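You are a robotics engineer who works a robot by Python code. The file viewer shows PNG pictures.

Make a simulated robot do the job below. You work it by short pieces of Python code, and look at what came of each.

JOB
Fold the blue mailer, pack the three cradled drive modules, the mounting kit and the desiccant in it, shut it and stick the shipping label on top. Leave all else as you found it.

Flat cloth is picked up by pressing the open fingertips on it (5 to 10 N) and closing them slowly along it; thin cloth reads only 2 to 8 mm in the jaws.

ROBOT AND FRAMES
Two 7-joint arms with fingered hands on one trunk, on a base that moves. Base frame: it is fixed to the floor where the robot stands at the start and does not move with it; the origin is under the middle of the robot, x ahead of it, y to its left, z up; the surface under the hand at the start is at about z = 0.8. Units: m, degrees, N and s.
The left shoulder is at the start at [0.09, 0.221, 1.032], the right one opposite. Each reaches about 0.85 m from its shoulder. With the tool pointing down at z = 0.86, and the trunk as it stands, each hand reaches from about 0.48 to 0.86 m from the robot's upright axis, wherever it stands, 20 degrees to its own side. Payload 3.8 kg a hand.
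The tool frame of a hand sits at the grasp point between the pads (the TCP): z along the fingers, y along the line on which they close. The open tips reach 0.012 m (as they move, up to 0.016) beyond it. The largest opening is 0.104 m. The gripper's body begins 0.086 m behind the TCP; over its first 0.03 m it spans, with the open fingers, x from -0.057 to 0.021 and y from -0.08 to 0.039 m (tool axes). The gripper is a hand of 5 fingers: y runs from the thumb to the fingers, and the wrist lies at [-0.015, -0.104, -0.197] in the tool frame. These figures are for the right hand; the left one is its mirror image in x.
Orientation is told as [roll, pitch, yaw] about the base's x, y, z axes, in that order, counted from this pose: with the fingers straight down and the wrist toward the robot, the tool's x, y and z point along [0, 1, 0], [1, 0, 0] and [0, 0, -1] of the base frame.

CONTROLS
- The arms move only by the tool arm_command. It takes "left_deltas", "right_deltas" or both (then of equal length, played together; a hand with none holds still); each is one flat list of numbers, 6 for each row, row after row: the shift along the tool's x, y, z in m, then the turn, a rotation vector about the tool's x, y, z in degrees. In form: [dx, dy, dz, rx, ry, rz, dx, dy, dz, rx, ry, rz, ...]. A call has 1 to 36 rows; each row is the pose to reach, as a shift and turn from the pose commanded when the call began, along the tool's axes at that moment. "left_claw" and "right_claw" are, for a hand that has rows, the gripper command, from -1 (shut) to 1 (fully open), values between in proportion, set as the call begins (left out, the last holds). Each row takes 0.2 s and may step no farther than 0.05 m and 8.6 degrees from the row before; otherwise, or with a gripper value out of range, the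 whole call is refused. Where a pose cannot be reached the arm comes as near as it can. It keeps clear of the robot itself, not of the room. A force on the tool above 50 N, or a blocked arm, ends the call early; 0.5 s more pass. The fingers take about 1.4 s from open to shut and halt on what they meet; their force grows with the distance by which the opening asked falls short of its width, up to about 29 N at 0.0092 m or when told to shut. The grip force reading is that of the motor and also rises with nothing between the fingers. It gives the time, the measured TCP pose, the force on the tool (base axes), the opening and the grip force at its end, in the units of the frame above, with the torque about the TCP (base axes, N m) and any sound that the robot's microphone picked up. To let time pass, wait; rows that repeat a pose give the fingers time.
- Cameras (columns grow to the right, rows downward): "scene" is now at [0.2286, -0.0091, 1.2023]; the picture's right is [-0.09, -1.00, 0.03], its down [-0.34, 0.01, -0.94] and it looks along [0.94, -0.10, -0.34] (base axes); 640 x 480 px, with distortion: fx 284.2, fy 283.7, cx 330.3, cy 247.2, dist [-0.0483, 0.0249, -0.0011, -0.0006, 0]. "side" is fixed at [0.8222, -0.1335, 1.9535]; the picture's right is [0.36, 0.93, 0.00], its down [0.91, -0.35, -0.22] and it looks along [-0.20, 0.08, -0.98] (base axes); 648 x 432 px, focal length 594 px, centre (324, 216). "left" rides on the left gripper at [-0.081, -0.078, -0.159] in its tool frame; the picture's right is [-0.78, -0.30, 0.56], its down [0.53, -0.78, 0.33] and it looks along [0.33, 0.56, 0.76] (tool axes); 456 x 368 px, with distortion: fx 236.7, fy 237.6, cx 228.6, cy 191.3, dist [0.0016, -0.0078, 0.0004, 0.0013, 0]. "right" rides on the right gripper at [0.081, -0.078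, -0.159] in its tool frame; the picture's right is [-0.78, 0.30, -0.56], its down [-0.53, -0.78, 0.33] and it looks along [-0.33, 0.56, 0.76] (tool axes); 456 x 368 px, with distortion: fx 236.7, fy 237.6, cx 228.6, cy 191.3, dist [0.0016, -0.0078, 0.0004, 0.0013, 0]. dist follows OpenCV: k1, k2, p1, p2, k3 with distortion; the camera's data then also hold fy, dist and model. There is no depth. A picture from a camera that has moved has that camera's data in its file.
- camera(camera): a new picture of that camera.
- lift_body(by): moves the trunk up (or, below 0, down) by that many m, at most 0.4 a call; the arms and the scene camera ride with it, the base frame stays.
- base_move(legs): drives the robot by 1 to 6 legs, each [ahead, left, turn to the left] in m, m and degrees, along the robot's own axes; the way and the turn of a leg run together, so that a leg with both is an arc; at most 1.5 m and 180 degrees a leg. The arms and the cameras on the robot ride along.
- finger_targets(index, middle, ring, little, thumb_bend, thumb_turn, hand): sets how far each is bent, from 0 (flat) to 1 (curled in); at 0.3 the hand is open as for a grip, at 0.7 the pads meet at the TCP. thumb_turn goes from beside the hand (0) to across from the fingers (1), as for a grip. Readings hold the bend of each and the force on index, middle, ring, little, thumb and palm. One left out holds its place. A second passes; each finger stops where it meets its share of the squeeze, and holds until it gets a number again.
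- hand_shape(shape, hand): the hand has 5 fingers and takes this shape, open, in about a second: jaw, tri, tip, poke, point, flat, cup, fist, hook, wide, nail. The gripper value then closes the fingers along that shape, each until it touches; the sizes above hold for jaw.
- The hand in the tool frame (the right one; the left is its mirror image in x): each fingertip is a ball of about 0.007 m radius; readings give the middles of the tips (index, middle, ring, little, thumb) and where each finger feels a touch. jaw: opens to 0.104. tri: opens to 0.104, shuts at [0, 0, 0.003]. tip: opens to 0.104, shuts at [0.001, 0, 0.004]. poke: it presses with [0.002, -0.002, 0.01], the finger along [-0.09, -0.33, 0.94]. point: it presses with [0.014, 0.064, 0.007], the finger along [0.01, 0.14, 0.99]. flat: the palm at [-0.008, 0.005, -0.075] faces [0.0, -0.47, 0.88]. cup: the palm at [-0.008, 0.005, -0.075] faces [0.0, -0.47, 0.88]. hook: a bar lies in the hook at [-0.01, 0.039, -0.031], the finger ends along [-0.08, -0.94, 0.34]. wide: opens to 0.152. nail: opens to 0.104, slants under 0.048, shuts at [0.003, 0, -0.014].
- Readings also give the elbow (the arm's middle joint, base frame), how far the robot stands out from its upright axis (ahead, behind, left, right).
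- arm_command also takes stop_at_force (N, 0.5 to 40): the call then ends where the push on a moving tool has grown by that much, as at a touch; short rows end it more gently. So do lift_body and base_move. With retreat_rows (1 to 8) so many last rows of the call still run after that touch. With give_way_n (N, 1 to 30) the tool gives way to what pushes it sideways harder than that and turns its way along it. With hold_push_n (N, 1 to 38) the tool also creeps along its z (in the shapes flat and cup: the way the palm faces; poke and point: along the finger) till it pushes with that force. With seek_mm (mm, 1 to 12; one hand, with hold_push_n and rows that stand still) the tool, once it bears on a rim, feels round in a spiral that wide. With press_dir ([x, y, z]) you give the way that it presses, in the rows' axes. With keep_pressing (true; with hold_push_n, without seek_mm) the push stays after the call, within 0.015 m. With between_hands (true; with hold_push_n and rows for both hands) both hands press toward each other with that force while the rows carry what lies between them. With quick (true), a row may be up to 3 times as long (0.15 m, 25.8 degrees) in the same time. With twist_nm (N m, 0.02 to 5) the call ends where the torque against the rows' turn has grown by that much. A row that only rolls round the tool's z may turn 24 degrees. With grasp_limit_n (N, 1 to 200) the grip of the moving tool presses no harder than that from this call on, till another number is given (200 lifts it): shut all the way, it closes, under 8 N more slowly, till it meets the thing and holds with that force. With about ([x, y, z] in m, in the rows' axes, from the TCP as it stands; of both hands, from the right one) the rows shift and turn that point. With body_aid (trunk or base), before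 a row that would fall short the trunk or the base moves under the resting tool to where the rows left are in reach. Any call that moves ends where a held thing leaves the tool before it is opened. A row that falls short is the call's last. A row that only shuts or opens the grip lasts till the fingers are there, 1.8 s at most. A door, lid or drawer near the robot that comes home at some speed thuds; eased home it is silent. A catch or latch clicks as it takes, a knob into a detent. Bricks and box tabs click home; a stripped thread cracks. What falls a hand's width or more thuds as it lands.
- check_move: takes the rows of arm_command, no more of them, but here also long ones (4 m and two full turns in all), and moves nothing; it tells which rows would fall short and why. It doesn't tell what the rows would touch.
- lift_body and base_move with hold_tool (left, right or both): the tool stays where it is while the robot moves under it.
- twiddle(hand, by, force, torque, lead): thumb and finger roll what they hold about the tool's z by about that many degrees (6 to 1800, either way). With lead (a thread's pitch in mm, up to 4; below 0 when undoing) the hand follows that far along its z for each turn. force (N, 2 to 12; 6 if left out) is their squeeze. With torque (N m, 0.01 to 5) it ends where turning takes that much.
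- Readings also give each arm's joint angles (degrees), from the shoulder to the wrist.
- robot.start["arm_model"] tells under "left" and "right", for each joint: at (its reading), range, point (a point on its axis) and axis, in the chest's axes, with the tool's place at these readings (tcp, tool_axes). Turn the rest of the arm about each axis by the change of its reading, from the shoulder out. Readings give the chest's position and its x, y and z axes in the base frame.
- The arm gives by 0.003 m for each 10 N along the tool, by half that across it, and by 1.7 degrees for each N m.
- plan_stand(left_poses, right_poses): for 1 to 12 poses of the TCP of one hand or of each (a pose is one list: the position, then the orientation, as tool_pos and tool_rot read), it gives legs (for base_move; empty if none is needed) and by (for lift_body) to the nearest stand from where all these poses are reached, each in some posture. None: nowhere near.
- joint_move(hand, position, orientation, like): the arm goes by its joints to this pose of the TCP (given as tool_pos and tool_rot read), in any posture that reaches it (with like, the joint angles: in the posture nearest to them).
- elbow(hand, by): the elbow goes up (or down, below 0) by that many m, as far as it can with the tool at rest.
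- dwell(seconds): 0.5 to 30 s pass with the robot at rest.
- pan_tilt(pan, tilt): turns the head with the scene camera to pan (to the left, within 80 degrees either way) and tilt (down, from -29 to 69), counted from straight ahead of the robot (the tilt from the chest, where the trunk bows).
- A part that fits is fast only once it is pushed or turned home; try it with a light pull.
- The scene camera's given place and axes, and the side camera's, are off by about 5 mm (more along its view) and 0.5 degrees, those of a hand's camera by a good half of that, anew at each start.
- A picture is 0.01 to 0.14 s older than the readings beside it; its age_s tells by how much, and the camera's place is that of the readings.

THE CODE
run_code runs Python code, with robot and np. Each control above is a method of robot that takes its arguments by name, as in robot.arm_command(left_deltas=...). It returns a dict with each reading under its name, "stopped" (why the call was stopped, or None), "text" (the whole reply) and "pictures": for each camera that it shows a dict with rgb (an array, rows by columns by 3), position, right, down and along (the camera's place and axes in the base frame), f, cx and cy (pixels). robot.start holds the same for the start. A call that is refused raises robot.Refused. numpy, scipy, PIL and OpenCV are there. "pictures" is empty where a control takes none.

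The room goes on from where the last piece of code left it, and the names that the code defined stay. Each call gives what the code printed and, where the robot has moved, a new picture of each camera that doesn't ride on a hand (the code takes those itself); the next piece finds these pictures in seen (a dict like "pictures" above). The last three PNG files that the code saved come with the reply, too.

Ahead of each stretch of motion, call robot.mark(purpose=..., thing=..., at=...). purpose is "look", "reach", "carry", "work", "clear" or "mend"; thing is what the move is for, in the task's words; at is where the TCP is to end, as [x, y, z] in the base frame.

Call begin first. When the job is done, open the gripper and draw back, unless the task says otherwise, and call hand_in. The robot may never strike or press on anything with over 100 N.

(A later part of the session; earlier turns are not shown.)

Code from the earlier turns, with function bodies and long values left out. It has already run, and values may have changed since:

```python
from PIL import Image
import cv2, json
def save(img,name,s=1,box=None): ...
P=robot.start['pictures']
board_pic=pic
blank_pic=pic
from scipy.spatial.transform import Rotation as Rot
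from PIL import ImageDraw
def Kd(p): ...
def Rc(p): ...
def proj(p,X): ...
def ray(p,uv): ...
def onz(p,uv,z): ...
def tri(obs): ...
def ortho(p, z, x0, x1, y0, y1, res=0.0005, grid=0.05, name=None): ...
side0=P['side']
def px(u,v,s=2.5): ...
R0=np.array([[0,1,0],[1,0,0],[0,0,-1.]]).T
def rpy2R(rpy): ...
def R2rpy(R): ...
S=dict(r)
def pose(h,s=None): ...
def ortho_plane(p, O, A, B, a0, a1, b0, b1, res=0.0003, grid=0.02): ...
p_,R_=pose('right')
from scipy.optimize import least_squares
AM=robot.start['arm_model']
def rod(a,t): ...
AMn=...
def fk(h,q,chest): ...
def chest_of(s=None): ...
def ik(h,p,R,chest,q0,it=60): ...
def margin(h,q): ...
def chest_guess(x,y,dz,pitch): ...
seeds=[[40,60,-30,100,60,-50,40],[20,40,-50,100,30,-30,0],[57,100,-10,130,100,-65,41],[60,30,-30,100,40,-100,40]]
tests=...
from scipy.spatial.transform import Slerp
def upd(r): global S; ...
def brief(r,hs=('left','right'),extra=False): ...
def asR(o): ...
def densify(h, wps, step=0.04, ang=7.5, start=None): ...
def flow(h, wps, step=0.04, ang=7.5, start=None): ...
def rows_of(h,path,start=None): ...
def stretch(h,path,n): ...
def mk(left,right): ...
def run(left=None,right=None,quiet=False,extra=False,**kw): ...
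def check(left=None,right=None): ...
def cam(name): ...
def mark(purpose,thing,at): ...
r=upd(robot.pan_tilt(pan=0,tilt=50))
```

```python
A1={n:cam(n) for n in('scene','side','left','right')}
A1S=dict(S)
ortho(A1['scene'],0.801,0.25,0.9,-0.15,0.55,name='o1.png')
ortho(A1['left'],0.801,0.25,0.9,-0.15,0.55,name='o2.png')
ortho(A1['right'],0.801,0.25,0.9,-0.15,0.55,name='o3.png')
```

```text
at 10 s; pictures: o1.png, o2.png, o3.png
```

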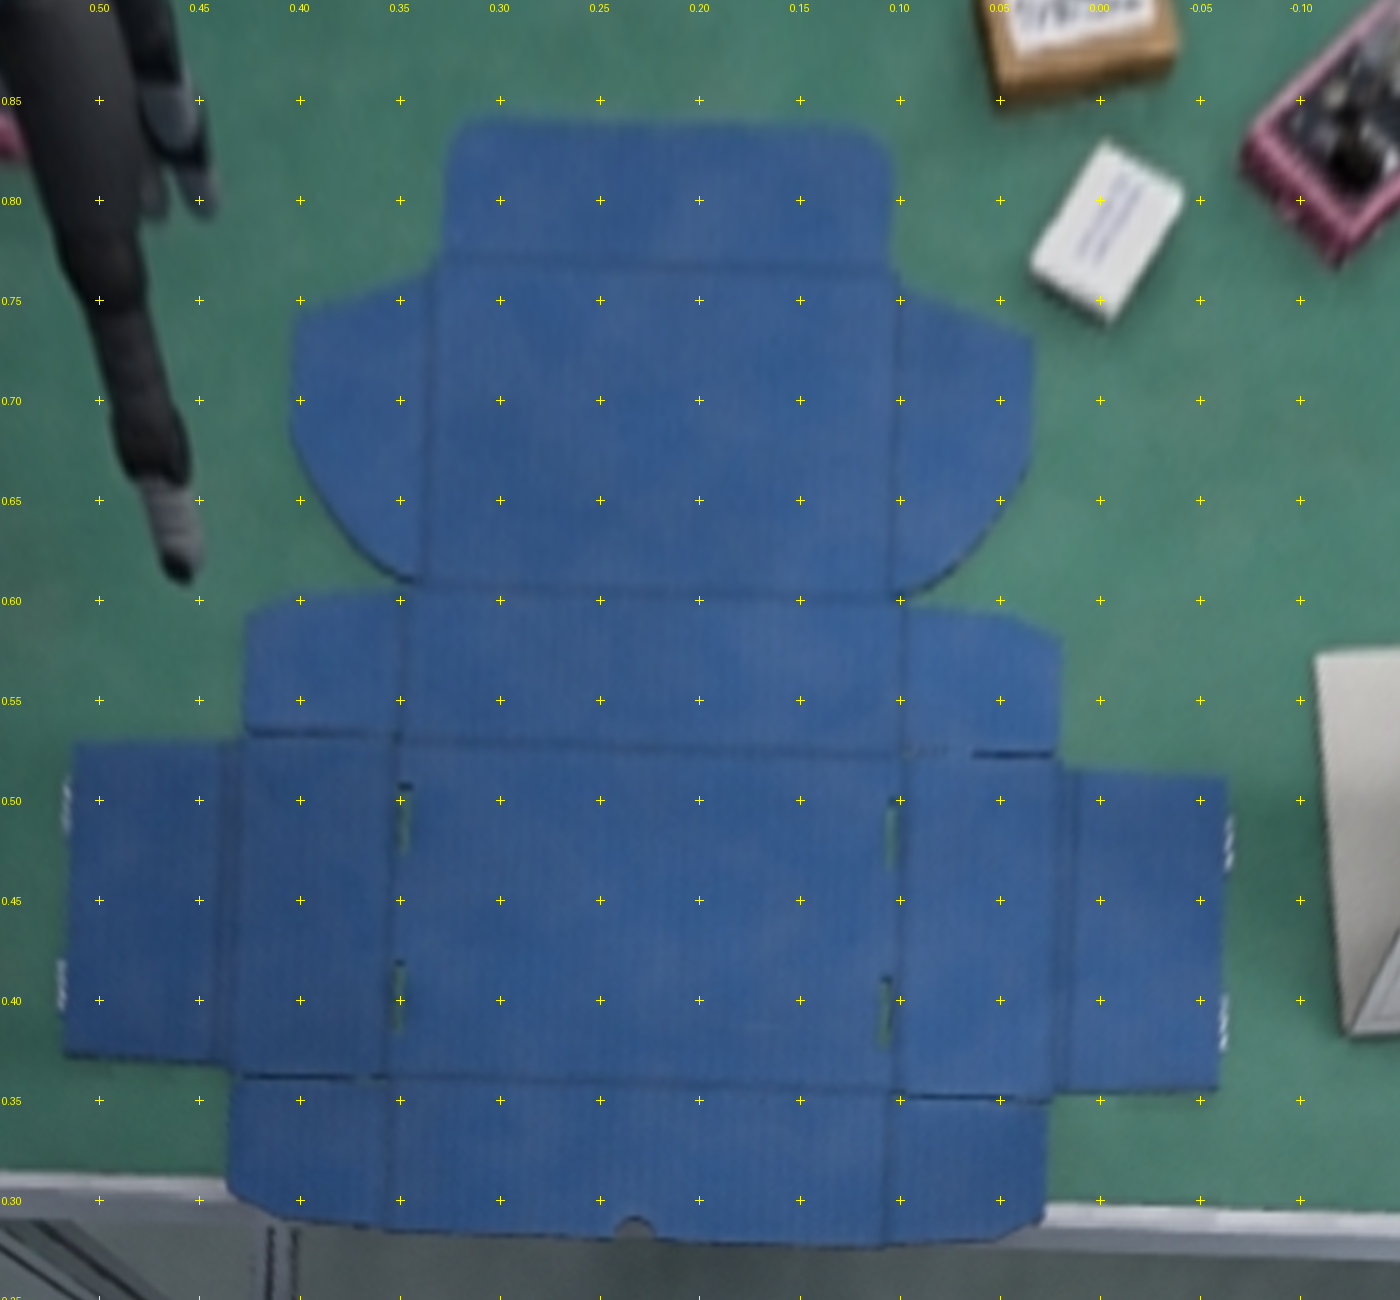

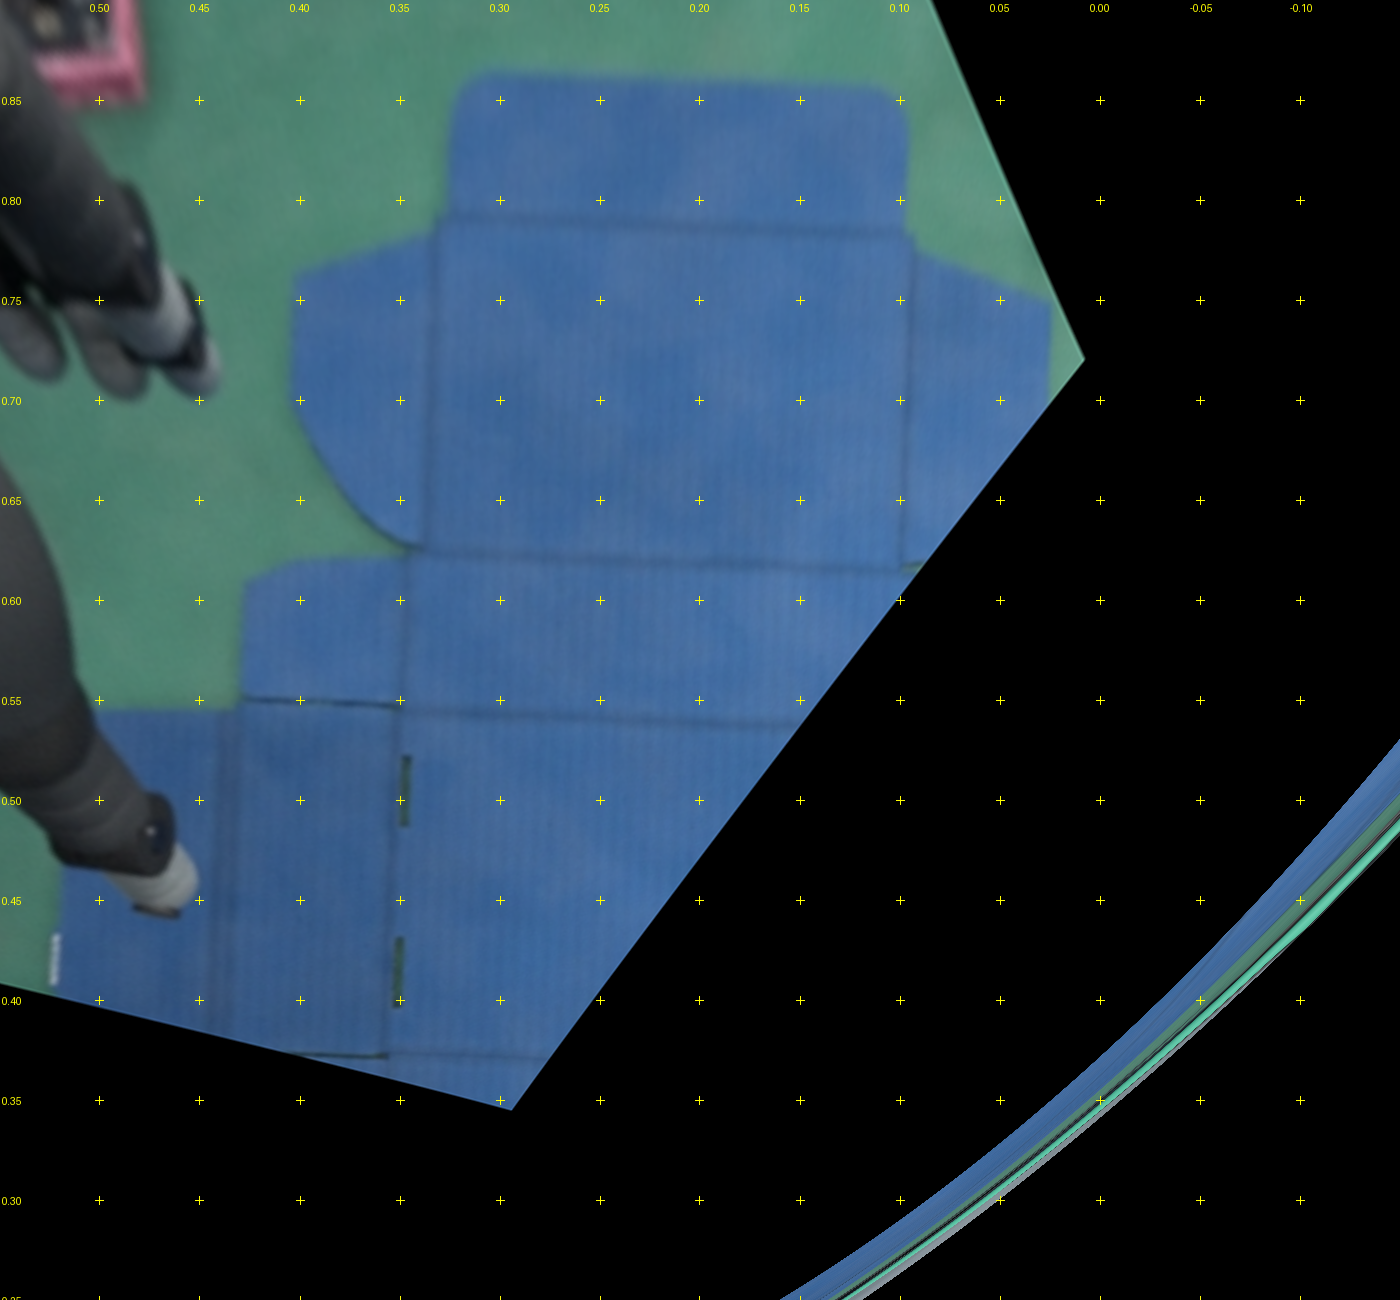

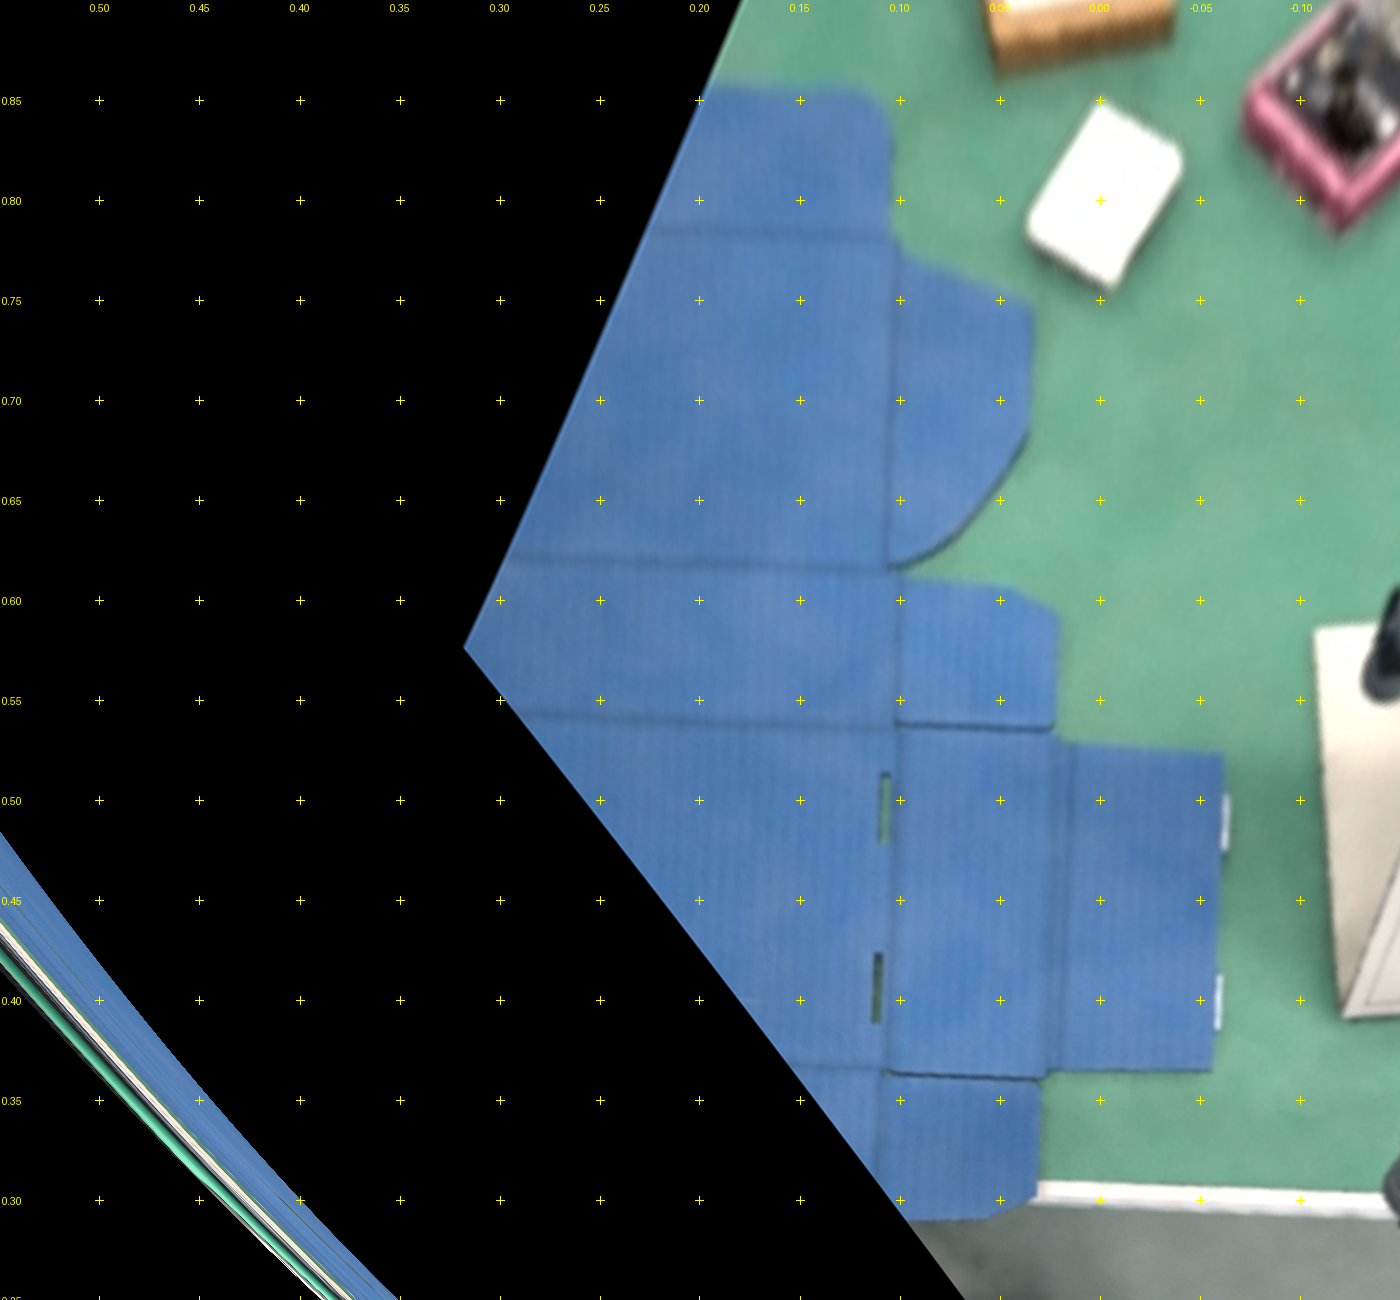

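```python
def tips(h,s=None):
    s=s or S;p,R=pose(h,s);return p+np.array(s[h+'_fingertips'])@R.T
def crop_tip(p,X,half=14,sc=10):
    uv=proj(p,X)[0];d=np.dot(X-p['position'],p['along'])
    M=np.array([[sc,0,-(uv[0]-half)*sc],[0,sc,-(uv[1]-half)*sc]],float)
    im=cv2.warpAffine(np.asarray(p['rgb']).astype(np.uint8),M,(2*half*sc,2*half*sc),flags=cv2.INTER_CUBIC)
    v=X-p['position'];v/=np.linalg.norm(v);a=np.cross(v,[0.3,0.5,0.8]);a/=np.linalg.norm(a);b=np.cross(v,a)
    c=proj(p,[X+0.007*(a*np.cos(t)+b*np.sin(t)) for t in np.linspace(0,6.283,24)])
    for q in c: cv2.circle(im,(int((q[0]-uv[0]+half)*sc),int((q[1]-uv[1]+half)*sc)),1,(255,0,0),-1)
    return im
s0=robot.start
items=[(A1['scene'],tips('left')[4]),(A1['scene'],tips('right')[4]),(blank_pic,tips('left',s0)[4]),(board_pic,tips('right',s0)[4]),(P['scene'],tips('left',s0)[4]),
(A1['side'],tips('left')[0]),(A1['side'],tips('right')[0]),(side0,tips('left',s0)[0]),(side0,tips('right',s0)[0]),(P['scene'],tips('right',s0)[0]),
(A1['left'],tips('left')[4]),(A1['left'],tips('left')[0]),(A1['right'],tips('right')[4]),(A1['right'],tips('right')[0]),(board_pic,tips('right',s0)[0])]
ims=[crop_tip(p,X,half=20,sc=7) for p,X in items]
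Image.fromarray(np.vstack([np.hstack(ims[i:i+5]) for i in(0,5,10)])).save('t.png')
```

```text
at 10 s; pictures: t.png
```

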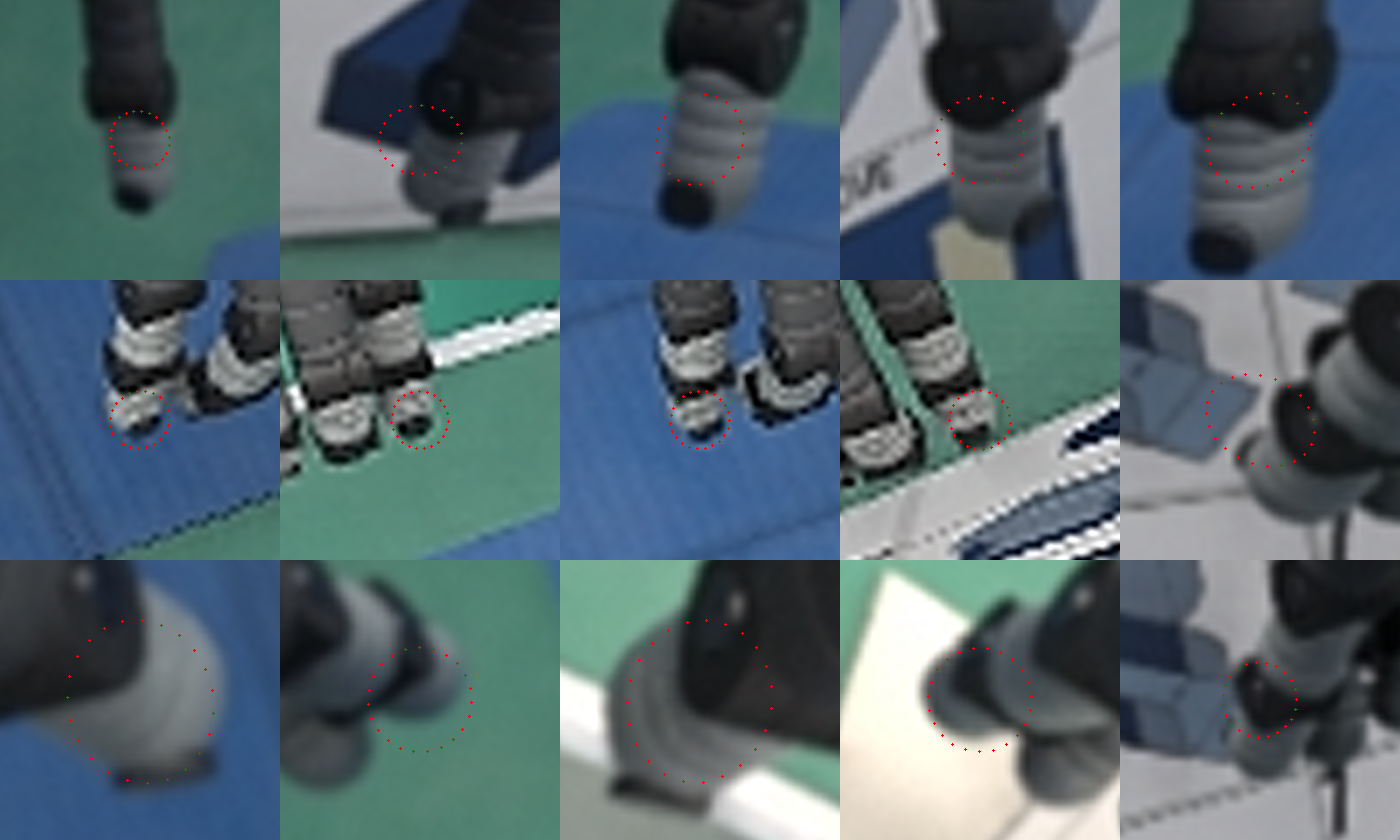

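```python
offs=[(0,43),(25,43),(8,43),(18,55),(-8,80),(-4,-7),(-10,-8),(-2,-5),(-10,-2),(35,58),(8,-3),(0,-28),(-17,5),(-12,-12),(5,45)]
names=['scene']*5+['side']*4+['scene','left','left','right','right','scene']
anch=[(n,p,X,proj(p,X)[0]+np.array(o)/7) for n,(p,X),o in zip(names,items,offs)]
views=[('side',A1['side']),('scene',A1['scene']),('scene',blank_pic),('scene',board_pic),('scene',P['scene']),('left',P['left']),('left',A1['left']),('right',A1['right'])]
feats=[(0.778,0.334),(0.772,0.10),(0.751,0.404),(0.737,0.031),(0.614,0.343),(0.606,0.10),(0.598,0.43),(0.586,0.018),(0.538,0.432),(0.523,0.018),(0.535,0.516),(0.515,-0.065),(0.496,0.35),(0.406,0.353),(0.487,0.105),(0.397,0.108),(0.378,0.522),(0.358,-0.06),(0.365,0.357),(0.354,0.103),(0.37,0.438),(0.353,0.026),(0.527,0.098),(0.537,0.353),(0.843,0.322),(0.837,0.109)]
def patch(p,c,half,res=0.0005,z=0.801):
    I=np.array(ortho(p,z,c[0]-half,c[0]+half-1e-6,c[1]-half,c[1]+half-1e-6,res=res,grid=0)).astype(np.float32)
    L=I.sum(2)+1
    ch=(I[...,2]-I[...,1])/L
    ll=np.log(L); ll=ll-cv2.GaussianBlur(ll,(0,0),10)
    return cv2.GaussianBlur(np.dstack([ch*4,ll]).astype(np.float32),(0,0),1.5),(I.sum(2)<5).mean()
obs=[]
for fi,c in enumerate(feats):
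    ref,_=patch(side0 if (c[1]>0.45 and c[0]>0.45 and c[0]<0.6) else A1['side'],c,0.02)
    for vi,(n,p) in enumerate(views):
        if vi==0: obs.append((fi,vi,proj(p,[*c,0.801])[0]));continue
        im,blk=patch(p,c,0.04)
        m=cv2.matchTemplate(im,ref,cv2.TM_CCOEFF_NORMED);_,mx,_,(j,i)=cv2.minMaxLoc(m)
        if mx>0.78 and blk<0.25 and 0<i<m.shape[0]-1 and 0<j<m.shape[1]-1:
            X=[c[0]-(i-(m.shape[0]-1)/2)*0.0005,c[1]-(j-(m.shape[1]-1)/2)*0.0005,0.801]
            obs.append((fi,vi,proj(p,X)[0]))
print(len(obs),[sum(o[1]==v for o in obs) for v in range(len(views))])
CN=['side','scene','left','right']
def corr(p,c):
    q=dict(p);R=Rc(p);q['position']=p['position']+R.T@c[:3]
    R2=Rot.from_rotvec(c[3:]).as_matrix()@R;q['right'],q['down'],q['along']=R2;return q
def resid(x):
    C=x[:24].reshape(4,6);z=x[24];F=x[25:].reshape(-1,2);o=[]
    V=[corr(p,C[CN.index(n)]) for n,p in views]
    for fi,vi,uv in obs: o+=list((proj(V[vi],[*F[fi],z])[0]-uv)/0.7)
    for n,p,X,uv in anch: o+=list((proj(corr(p,C[CN.index(n)]),X)[0]-uv)/1.5)
    for k,n in enumerate(CN):
        s=1 if k<2 else 0.6
        o+=list(C[k,:3]/(0.005*s))+list(C[k,3:]/(np.radians(0.5)*s))
    o.append((z-0.802)/0.005)
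    return np.array(o)
sol=least_squares(resid,np.r_[np.zeros(24),0.801,np.ravel(feats)],loss='soft_l1',x_scale=0.01)
CC={n:sol.x[6*k:6*k+6] for k,n in enumerate(CN)}
for n in CN: print(n,CC[n][:3]*1000,np.degrees(CC[n][3:]))
print('z',sol.x[24]);print(np.c_[feats,sol.x[25:].reshape(-1,2)])
rr=resid(sol.x);e=np.linalg.norm(rr[:2*len(obs)].reshape(-1,2),axis=1)*0.7
print([np.round(np.median([x for x,o in zip(e,obs) if o[1]==v] or [0]),2) for v in range(len(views))])
print(rr[2*len(obs):2*len(obs)+30].reshape(-1,2)*1.5)
```

```text
118 [26, 22, 21, 5, 11, 12, 11, 10]
side [-0.2705 -1.3964  2.9864] [ 0.2084 -0.1354 -0.154 ]
scene [-1.8772 -8.6242  3.7083] [-0.0985 -0.0782 -0.2861]
left [-0.8711  0.683   1.9531] [ 0.4342 -0.3127  0.0128]
right [1.5206 0.7427 1.1566] [0.1176 0.0919 0.1896]
z 0.8028311729348607
[[ 0.778   0.334   0.7816  0.3336]
 [ 0.772   0.1     0.7752  0.1001]
 [ 0.751   0.404   0.7555  0.4027]
 [ 0.737   0.031   0.7415  0.0314]
 [ 0.614   0.343   0.6181  0.3434]
 [ 0.606   0.1     0.61    0.0997]
 [ 0.598   0.43    0.6045  0.4283]
 [ 0.586   0.018   0.5906  0.0192]
 [ 0.538   0.432   0.5433  0.4308]
 [ 0.523   0.018   0.5281  0.0191]
 [ 0.535   0.516   0.5417  0.5139]
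 [ 0.515  -0.065   0.5196 -0.0634]
 [ 0.496   0.35    0.5027  0.3491]
 [ 0.406   0.353   0.4115  0.3521]
 [ 0.487   0.105   0.4918  0.106 ]
 [ 0.397   0.108   0.4029  0.1089]
 [ 0.378   0.522   0.3852  0.5236]
 [ 0.358  -0.06    0.3634 -0.058 ]
 [ 0.365   0.357   0.3716  0.3566]
 [ 0.354   0.103   0.3599  0.104 ]
 [ 0.37    0.438   0.3772  0.4371]
 [ 0.353   0.026   0.3593  0.0274]
 [ 0.527   0.098   0.5318  0.0986]
 [ 0.537   0.353   0.5425  0.3524]
 [ 0.843   0.322   0.8469  0.3202]
 [ 0.837   0.109   0.8402  0.1092]]
[np.float64(0.24), np.float64(0.2), np.float64(0.25), np.float64(0.27), np.float64(0.73), np.float64(0.48), np.float64(0.4), np.float64(0.22)]
[[-0.3275 -0.7487]
 [-0.9637 -0.6022]
 [ 0.2762  0.3253]
 [-0.8835  0.1085]
 [ 0.7617 -0.7546]
 [-0.408  -1.2768]
 [-0.313  -0.5307]
 [-0.7763 -1.0531]
 [-0.553  -0.7745]
 [-0.7604 -0.0879]
 [-0.9179 -1.4511]
 [-0.4373  1.336 ]
 [-0.0107 -1.6947]
 [ 0.5791  0.3988]
 [-0.2242  0.2066]]
at 10 s; pictures: none, as the robot has not moved
```

```python
def cam(name):
    r=robot.camera(camera=name);p=r['pictures'][name];q=corr(p,CC[name]);q['name']=name;return q
A1c={n:corr(A1[n],CC[n]) for n in A1}
BX=dict(c=np.array([0.4515,0.228,0.8]),yaw=-1.8)
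def BR(b=None): b=b or BX;return Rot.from_euler('z',b['yaw'],degrees=True).as_matrix()
def B(u,v=None,w=None,b=None):
    b=b or BX
    x=np.array(u if v is None else [u,v,w],float);return b['c']+x@BR(b).T
def Binv(X,b=None): b=b or BX;return (np.array(X,float)-b['c'])@BR(b)
def boxview(p,w,u0,u1,v0,v1,res=0.0004,grid=0.02):
    # right = -v, up = u ; labels on top are -v
    return ortho_plane(p,B(0,0,w),-BR()[:,1],BR()[:,0],-v1,-v0,u0,u1,res,grid)
boxview(corr(blank_pic,CC['scene']),0.0025,-0.18,0.41,-0.31,0.31).save('o1.png')
boxview(A1c['side'],0.0025,-0.18,0.41,-0.31,0.31).save('o2.png')
```

```text
at 10 s; pictures: o1.png, o2.png
```

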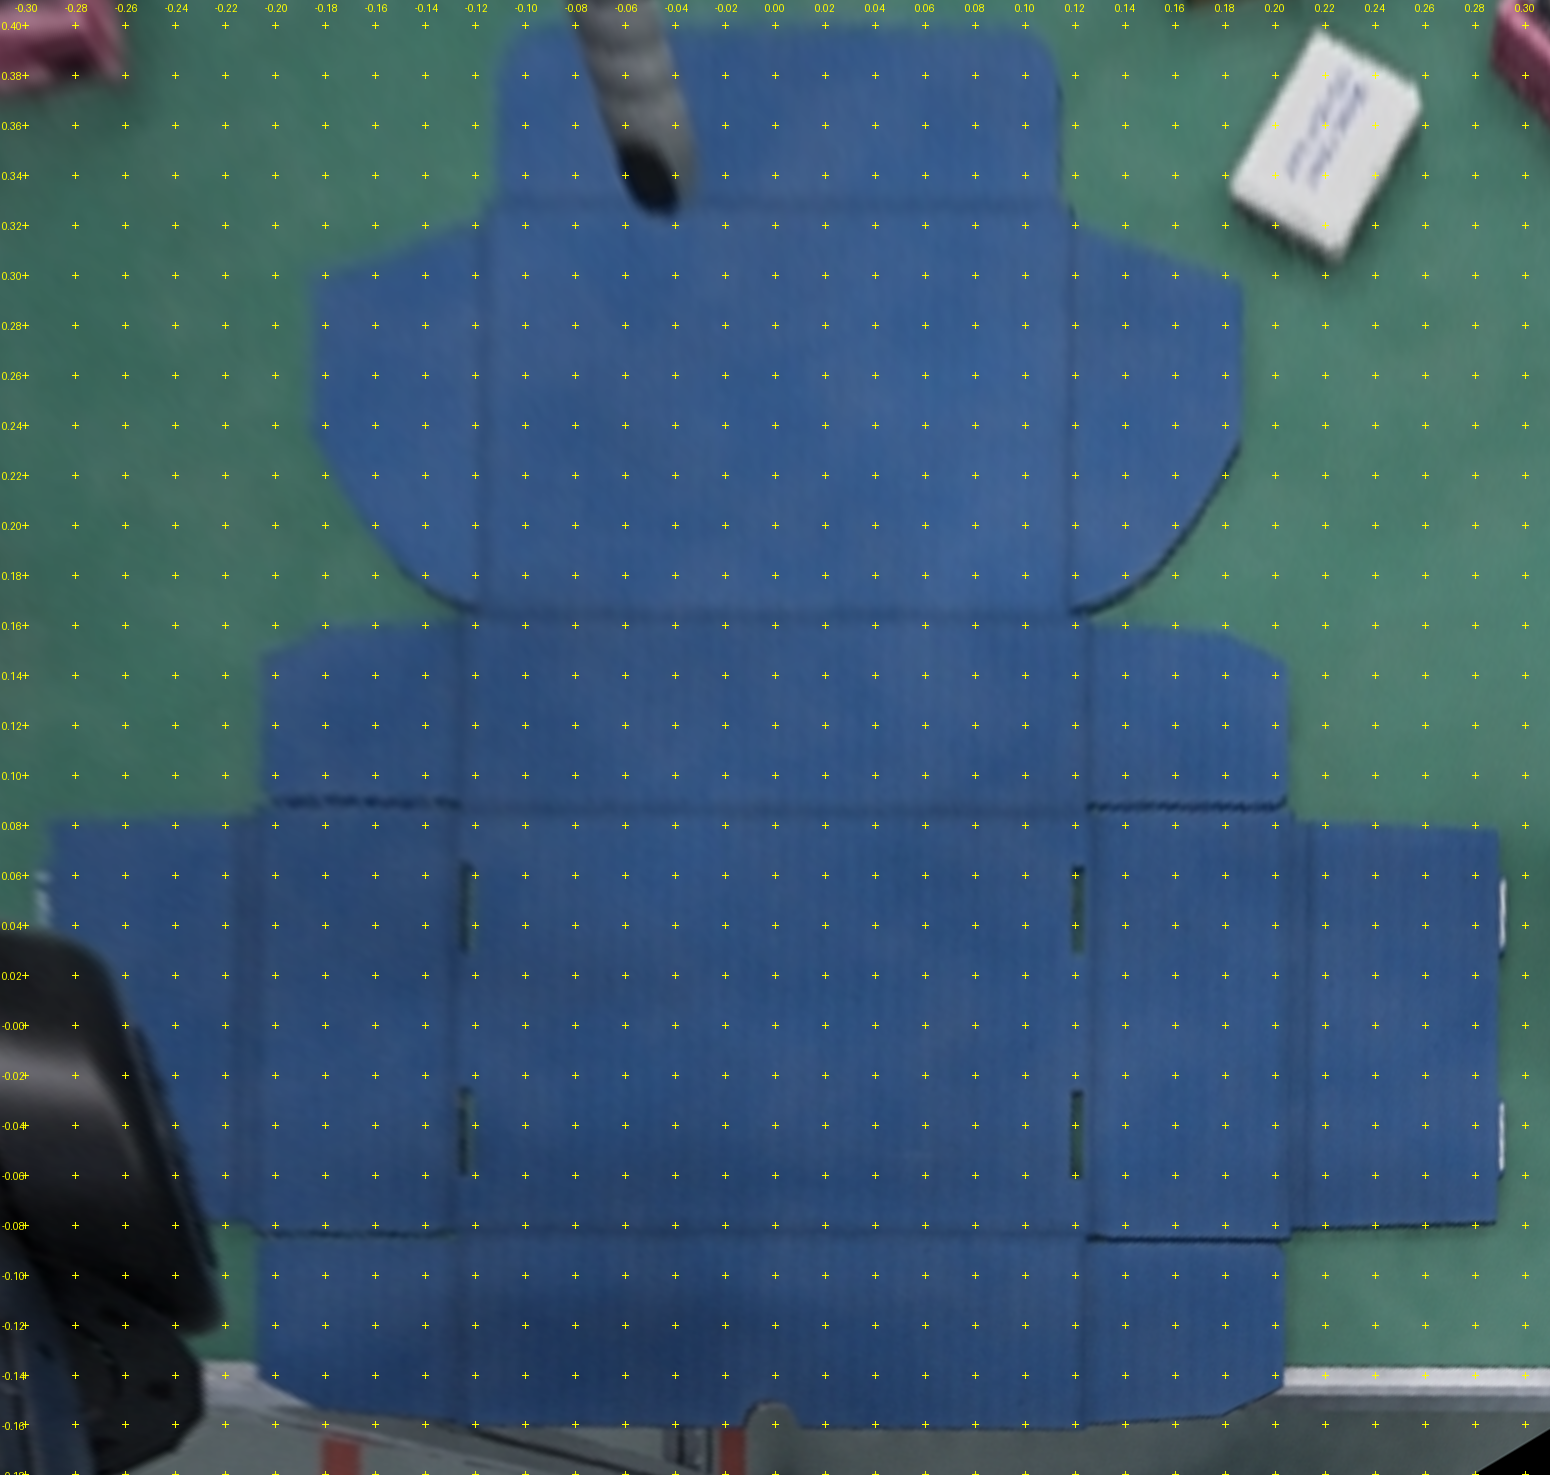

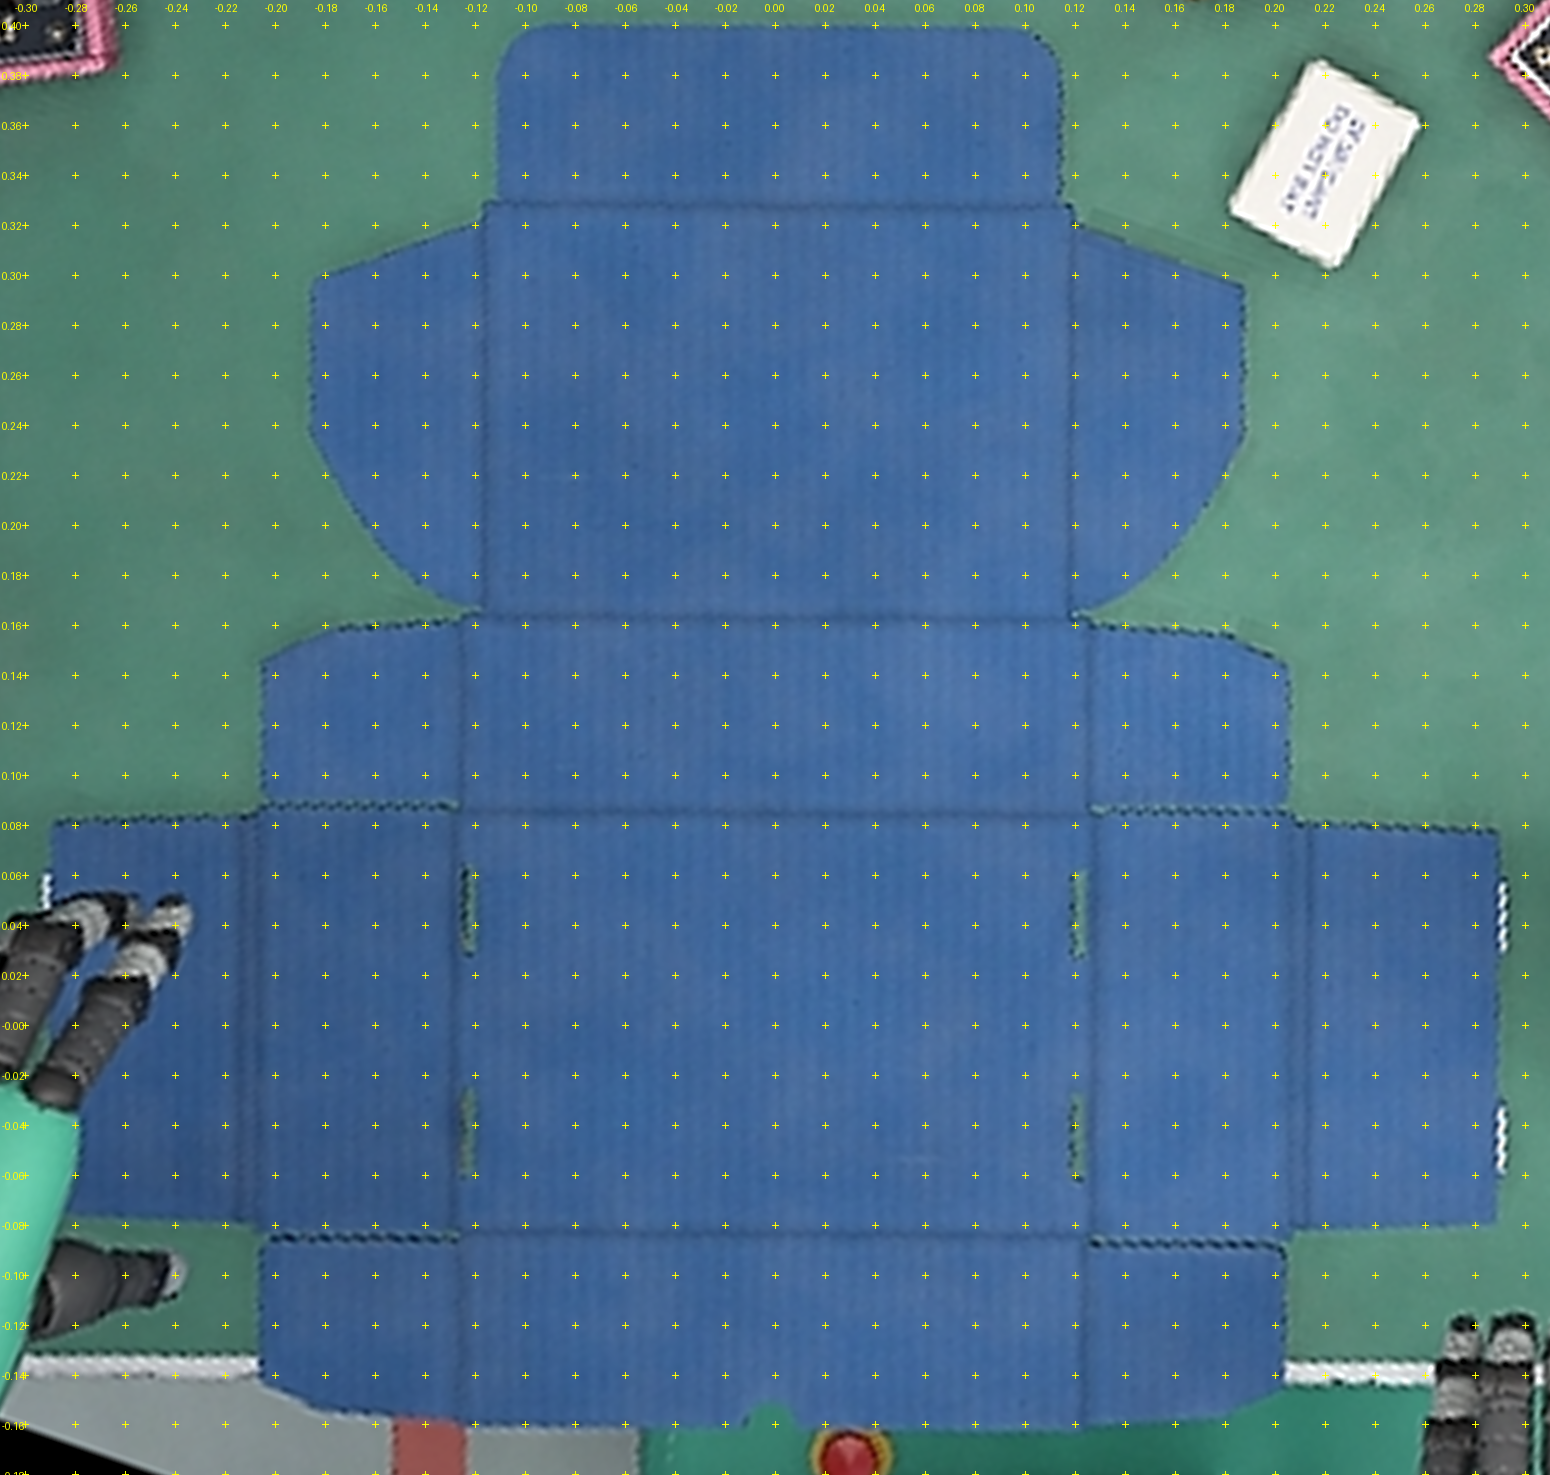

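```python
BX=dict(c=B(0.0008,0.0005,0),yaw=-2.05)
def BRot(rpy,b=None): return BR(b)@rpy2R(rpy)
mark('reach','blue mailer front wall',B(-0.16,-0.07,0.07))
r=upd(robot.hand_shape(shape='nail',hand='right'));brief(r,['right'],True)
Lp=flow('left',[(B(0.025,0.06,0.10),BRot([0,0,-50])),(B(0.02,0.04,0.025),BRot([0,0,-60]))])
Rp=flow('right',[(B(-0.16,-0.07,0.07),BRot([0,-10,15]))])
check(Lp,Rp)
r=run(Lp,Rp,left_claw=-0.85,right_claw=-0.35,extra=True)
pr=cam('right');ps=cam('scene')
save(pr['rgb'],'r.png',2.5)
p_,R_=pose('right')
ortho_plane(pr,p_+R_[:,0]*0.004,R_[:,1],-R_[:,2],-0.08,0.08,-0.03,0.11,res=0.0002).save('h2.png')
```

```text
t 10.6 stopped: None
  right [0.3442, -0.0647, 0.9986] [0.1, 0.0, -0.2] F [-0.8, -1.8, 0.1] T [0.04, 0.07, -0.03] op 0.1034 g 0.1 ff [0.1, 0.0, 0.0, 0.0, 0.0, 0.0] q [23.1, 100.8, -21.5, 138.8, 63.7, -56.2, 56.7]
    bend [0.31, 0.92, 0.94, 0.93, 0.3, 0.97] tips [[-0.0002, 0.0577, 0.0027], [-0.0089, -0.0038, -0.046], [-0.0252, -0.0073, -0.053], [-0.0372, -0.0095, -0.0571], [0.0007, -0.0589, 0.0021]]
9 rows: right hand would fall short: row 3, 4, 5, 6, 7, 8, 9 (row 3: joint 4 at its end (1 is at the shoulder); short by 0.028 m and 2.0 degrees; another posture of the arm reaches the last pose; with body_aid the robot looks for a place from which the rows are in reach)
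left fingertips at the last pose, as now bent (base frame): [[0.496, 0.214, 0.822], [0.511, 0.221, 0.821], [0.527, 0.228, 0.825], [0.538, 0.237, 0.844], [0.446, 0.32, 0.823]]
right fingertips at the last pose, as now bent (base frame): [[0.344, 0.177, 0.877], [0.279, 0.153, 0.914], [0.278, 0.136, 0.921], [0.278, 0.124, 0.924], [0.232,
t 11.7 stopped: None
  > right hand out of reach, approached as far as the arm can: row 3 (row 3: joint 4 at its end (1 is at the shoulder); short by 0.03 m and 2.0 degrees)
  > left joints allow a turn about the tool's z of: [130.0, -160.0]
  > right joints allow a turn about the tool's z of: [0.0, -230.0]
  left [0.4894, 0.3347, 0.9701] [0.0, 0.1, -22.2] F [-0.1, 1.4, -0.1] T [-0.04, 0.02, 0.02] op 0.0407 g 0.1 ff [0.1, 0.1, 0.0, 0.1, 0.0, 0.1] q [53.4, 36.4, -43.6, 104.8, 45.0, -79.8, 24.5]
    bend [0.55, 0.56, 0.56, 0.53, 0.5, 1.0] tips [[-0.0059, 0.0263, 0.0035], [0.0114, 0.0249, 0.0038], [0.0267, 0.0269, 0.0008], [0.0421, 0.0316, -0.0116], [-0.0002, -0.0284, 0.0027]]
  right [0.3313, -0.0133, 0.9677] [0.0, -2.3, 3.0] F [0.1, -0.2, 0.0] T [0.0, -0.01, -0.01] op 0.0402 g 0.1 ff [0.1, 0.0, 0.0, 0.0, 0.0, 0.0] q [18.4, 85.4, -21.4, 144.0, 47.8, -66.4, 59.8]
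    bend [0.66, 0.93, 0.95, 0.96, 0.4, 1.0] tips [[0.0018, 0.0263, -0.0136], [-0.0099, -0.0042, -0.0467], [-0.0252, -0.0071, -0.0553], [-0.0372, -0.008, -0.0616], [0.0016, -0.0302, -0.0143]]
at 12 s; pictures: scene, side, r.png, h2.png
```

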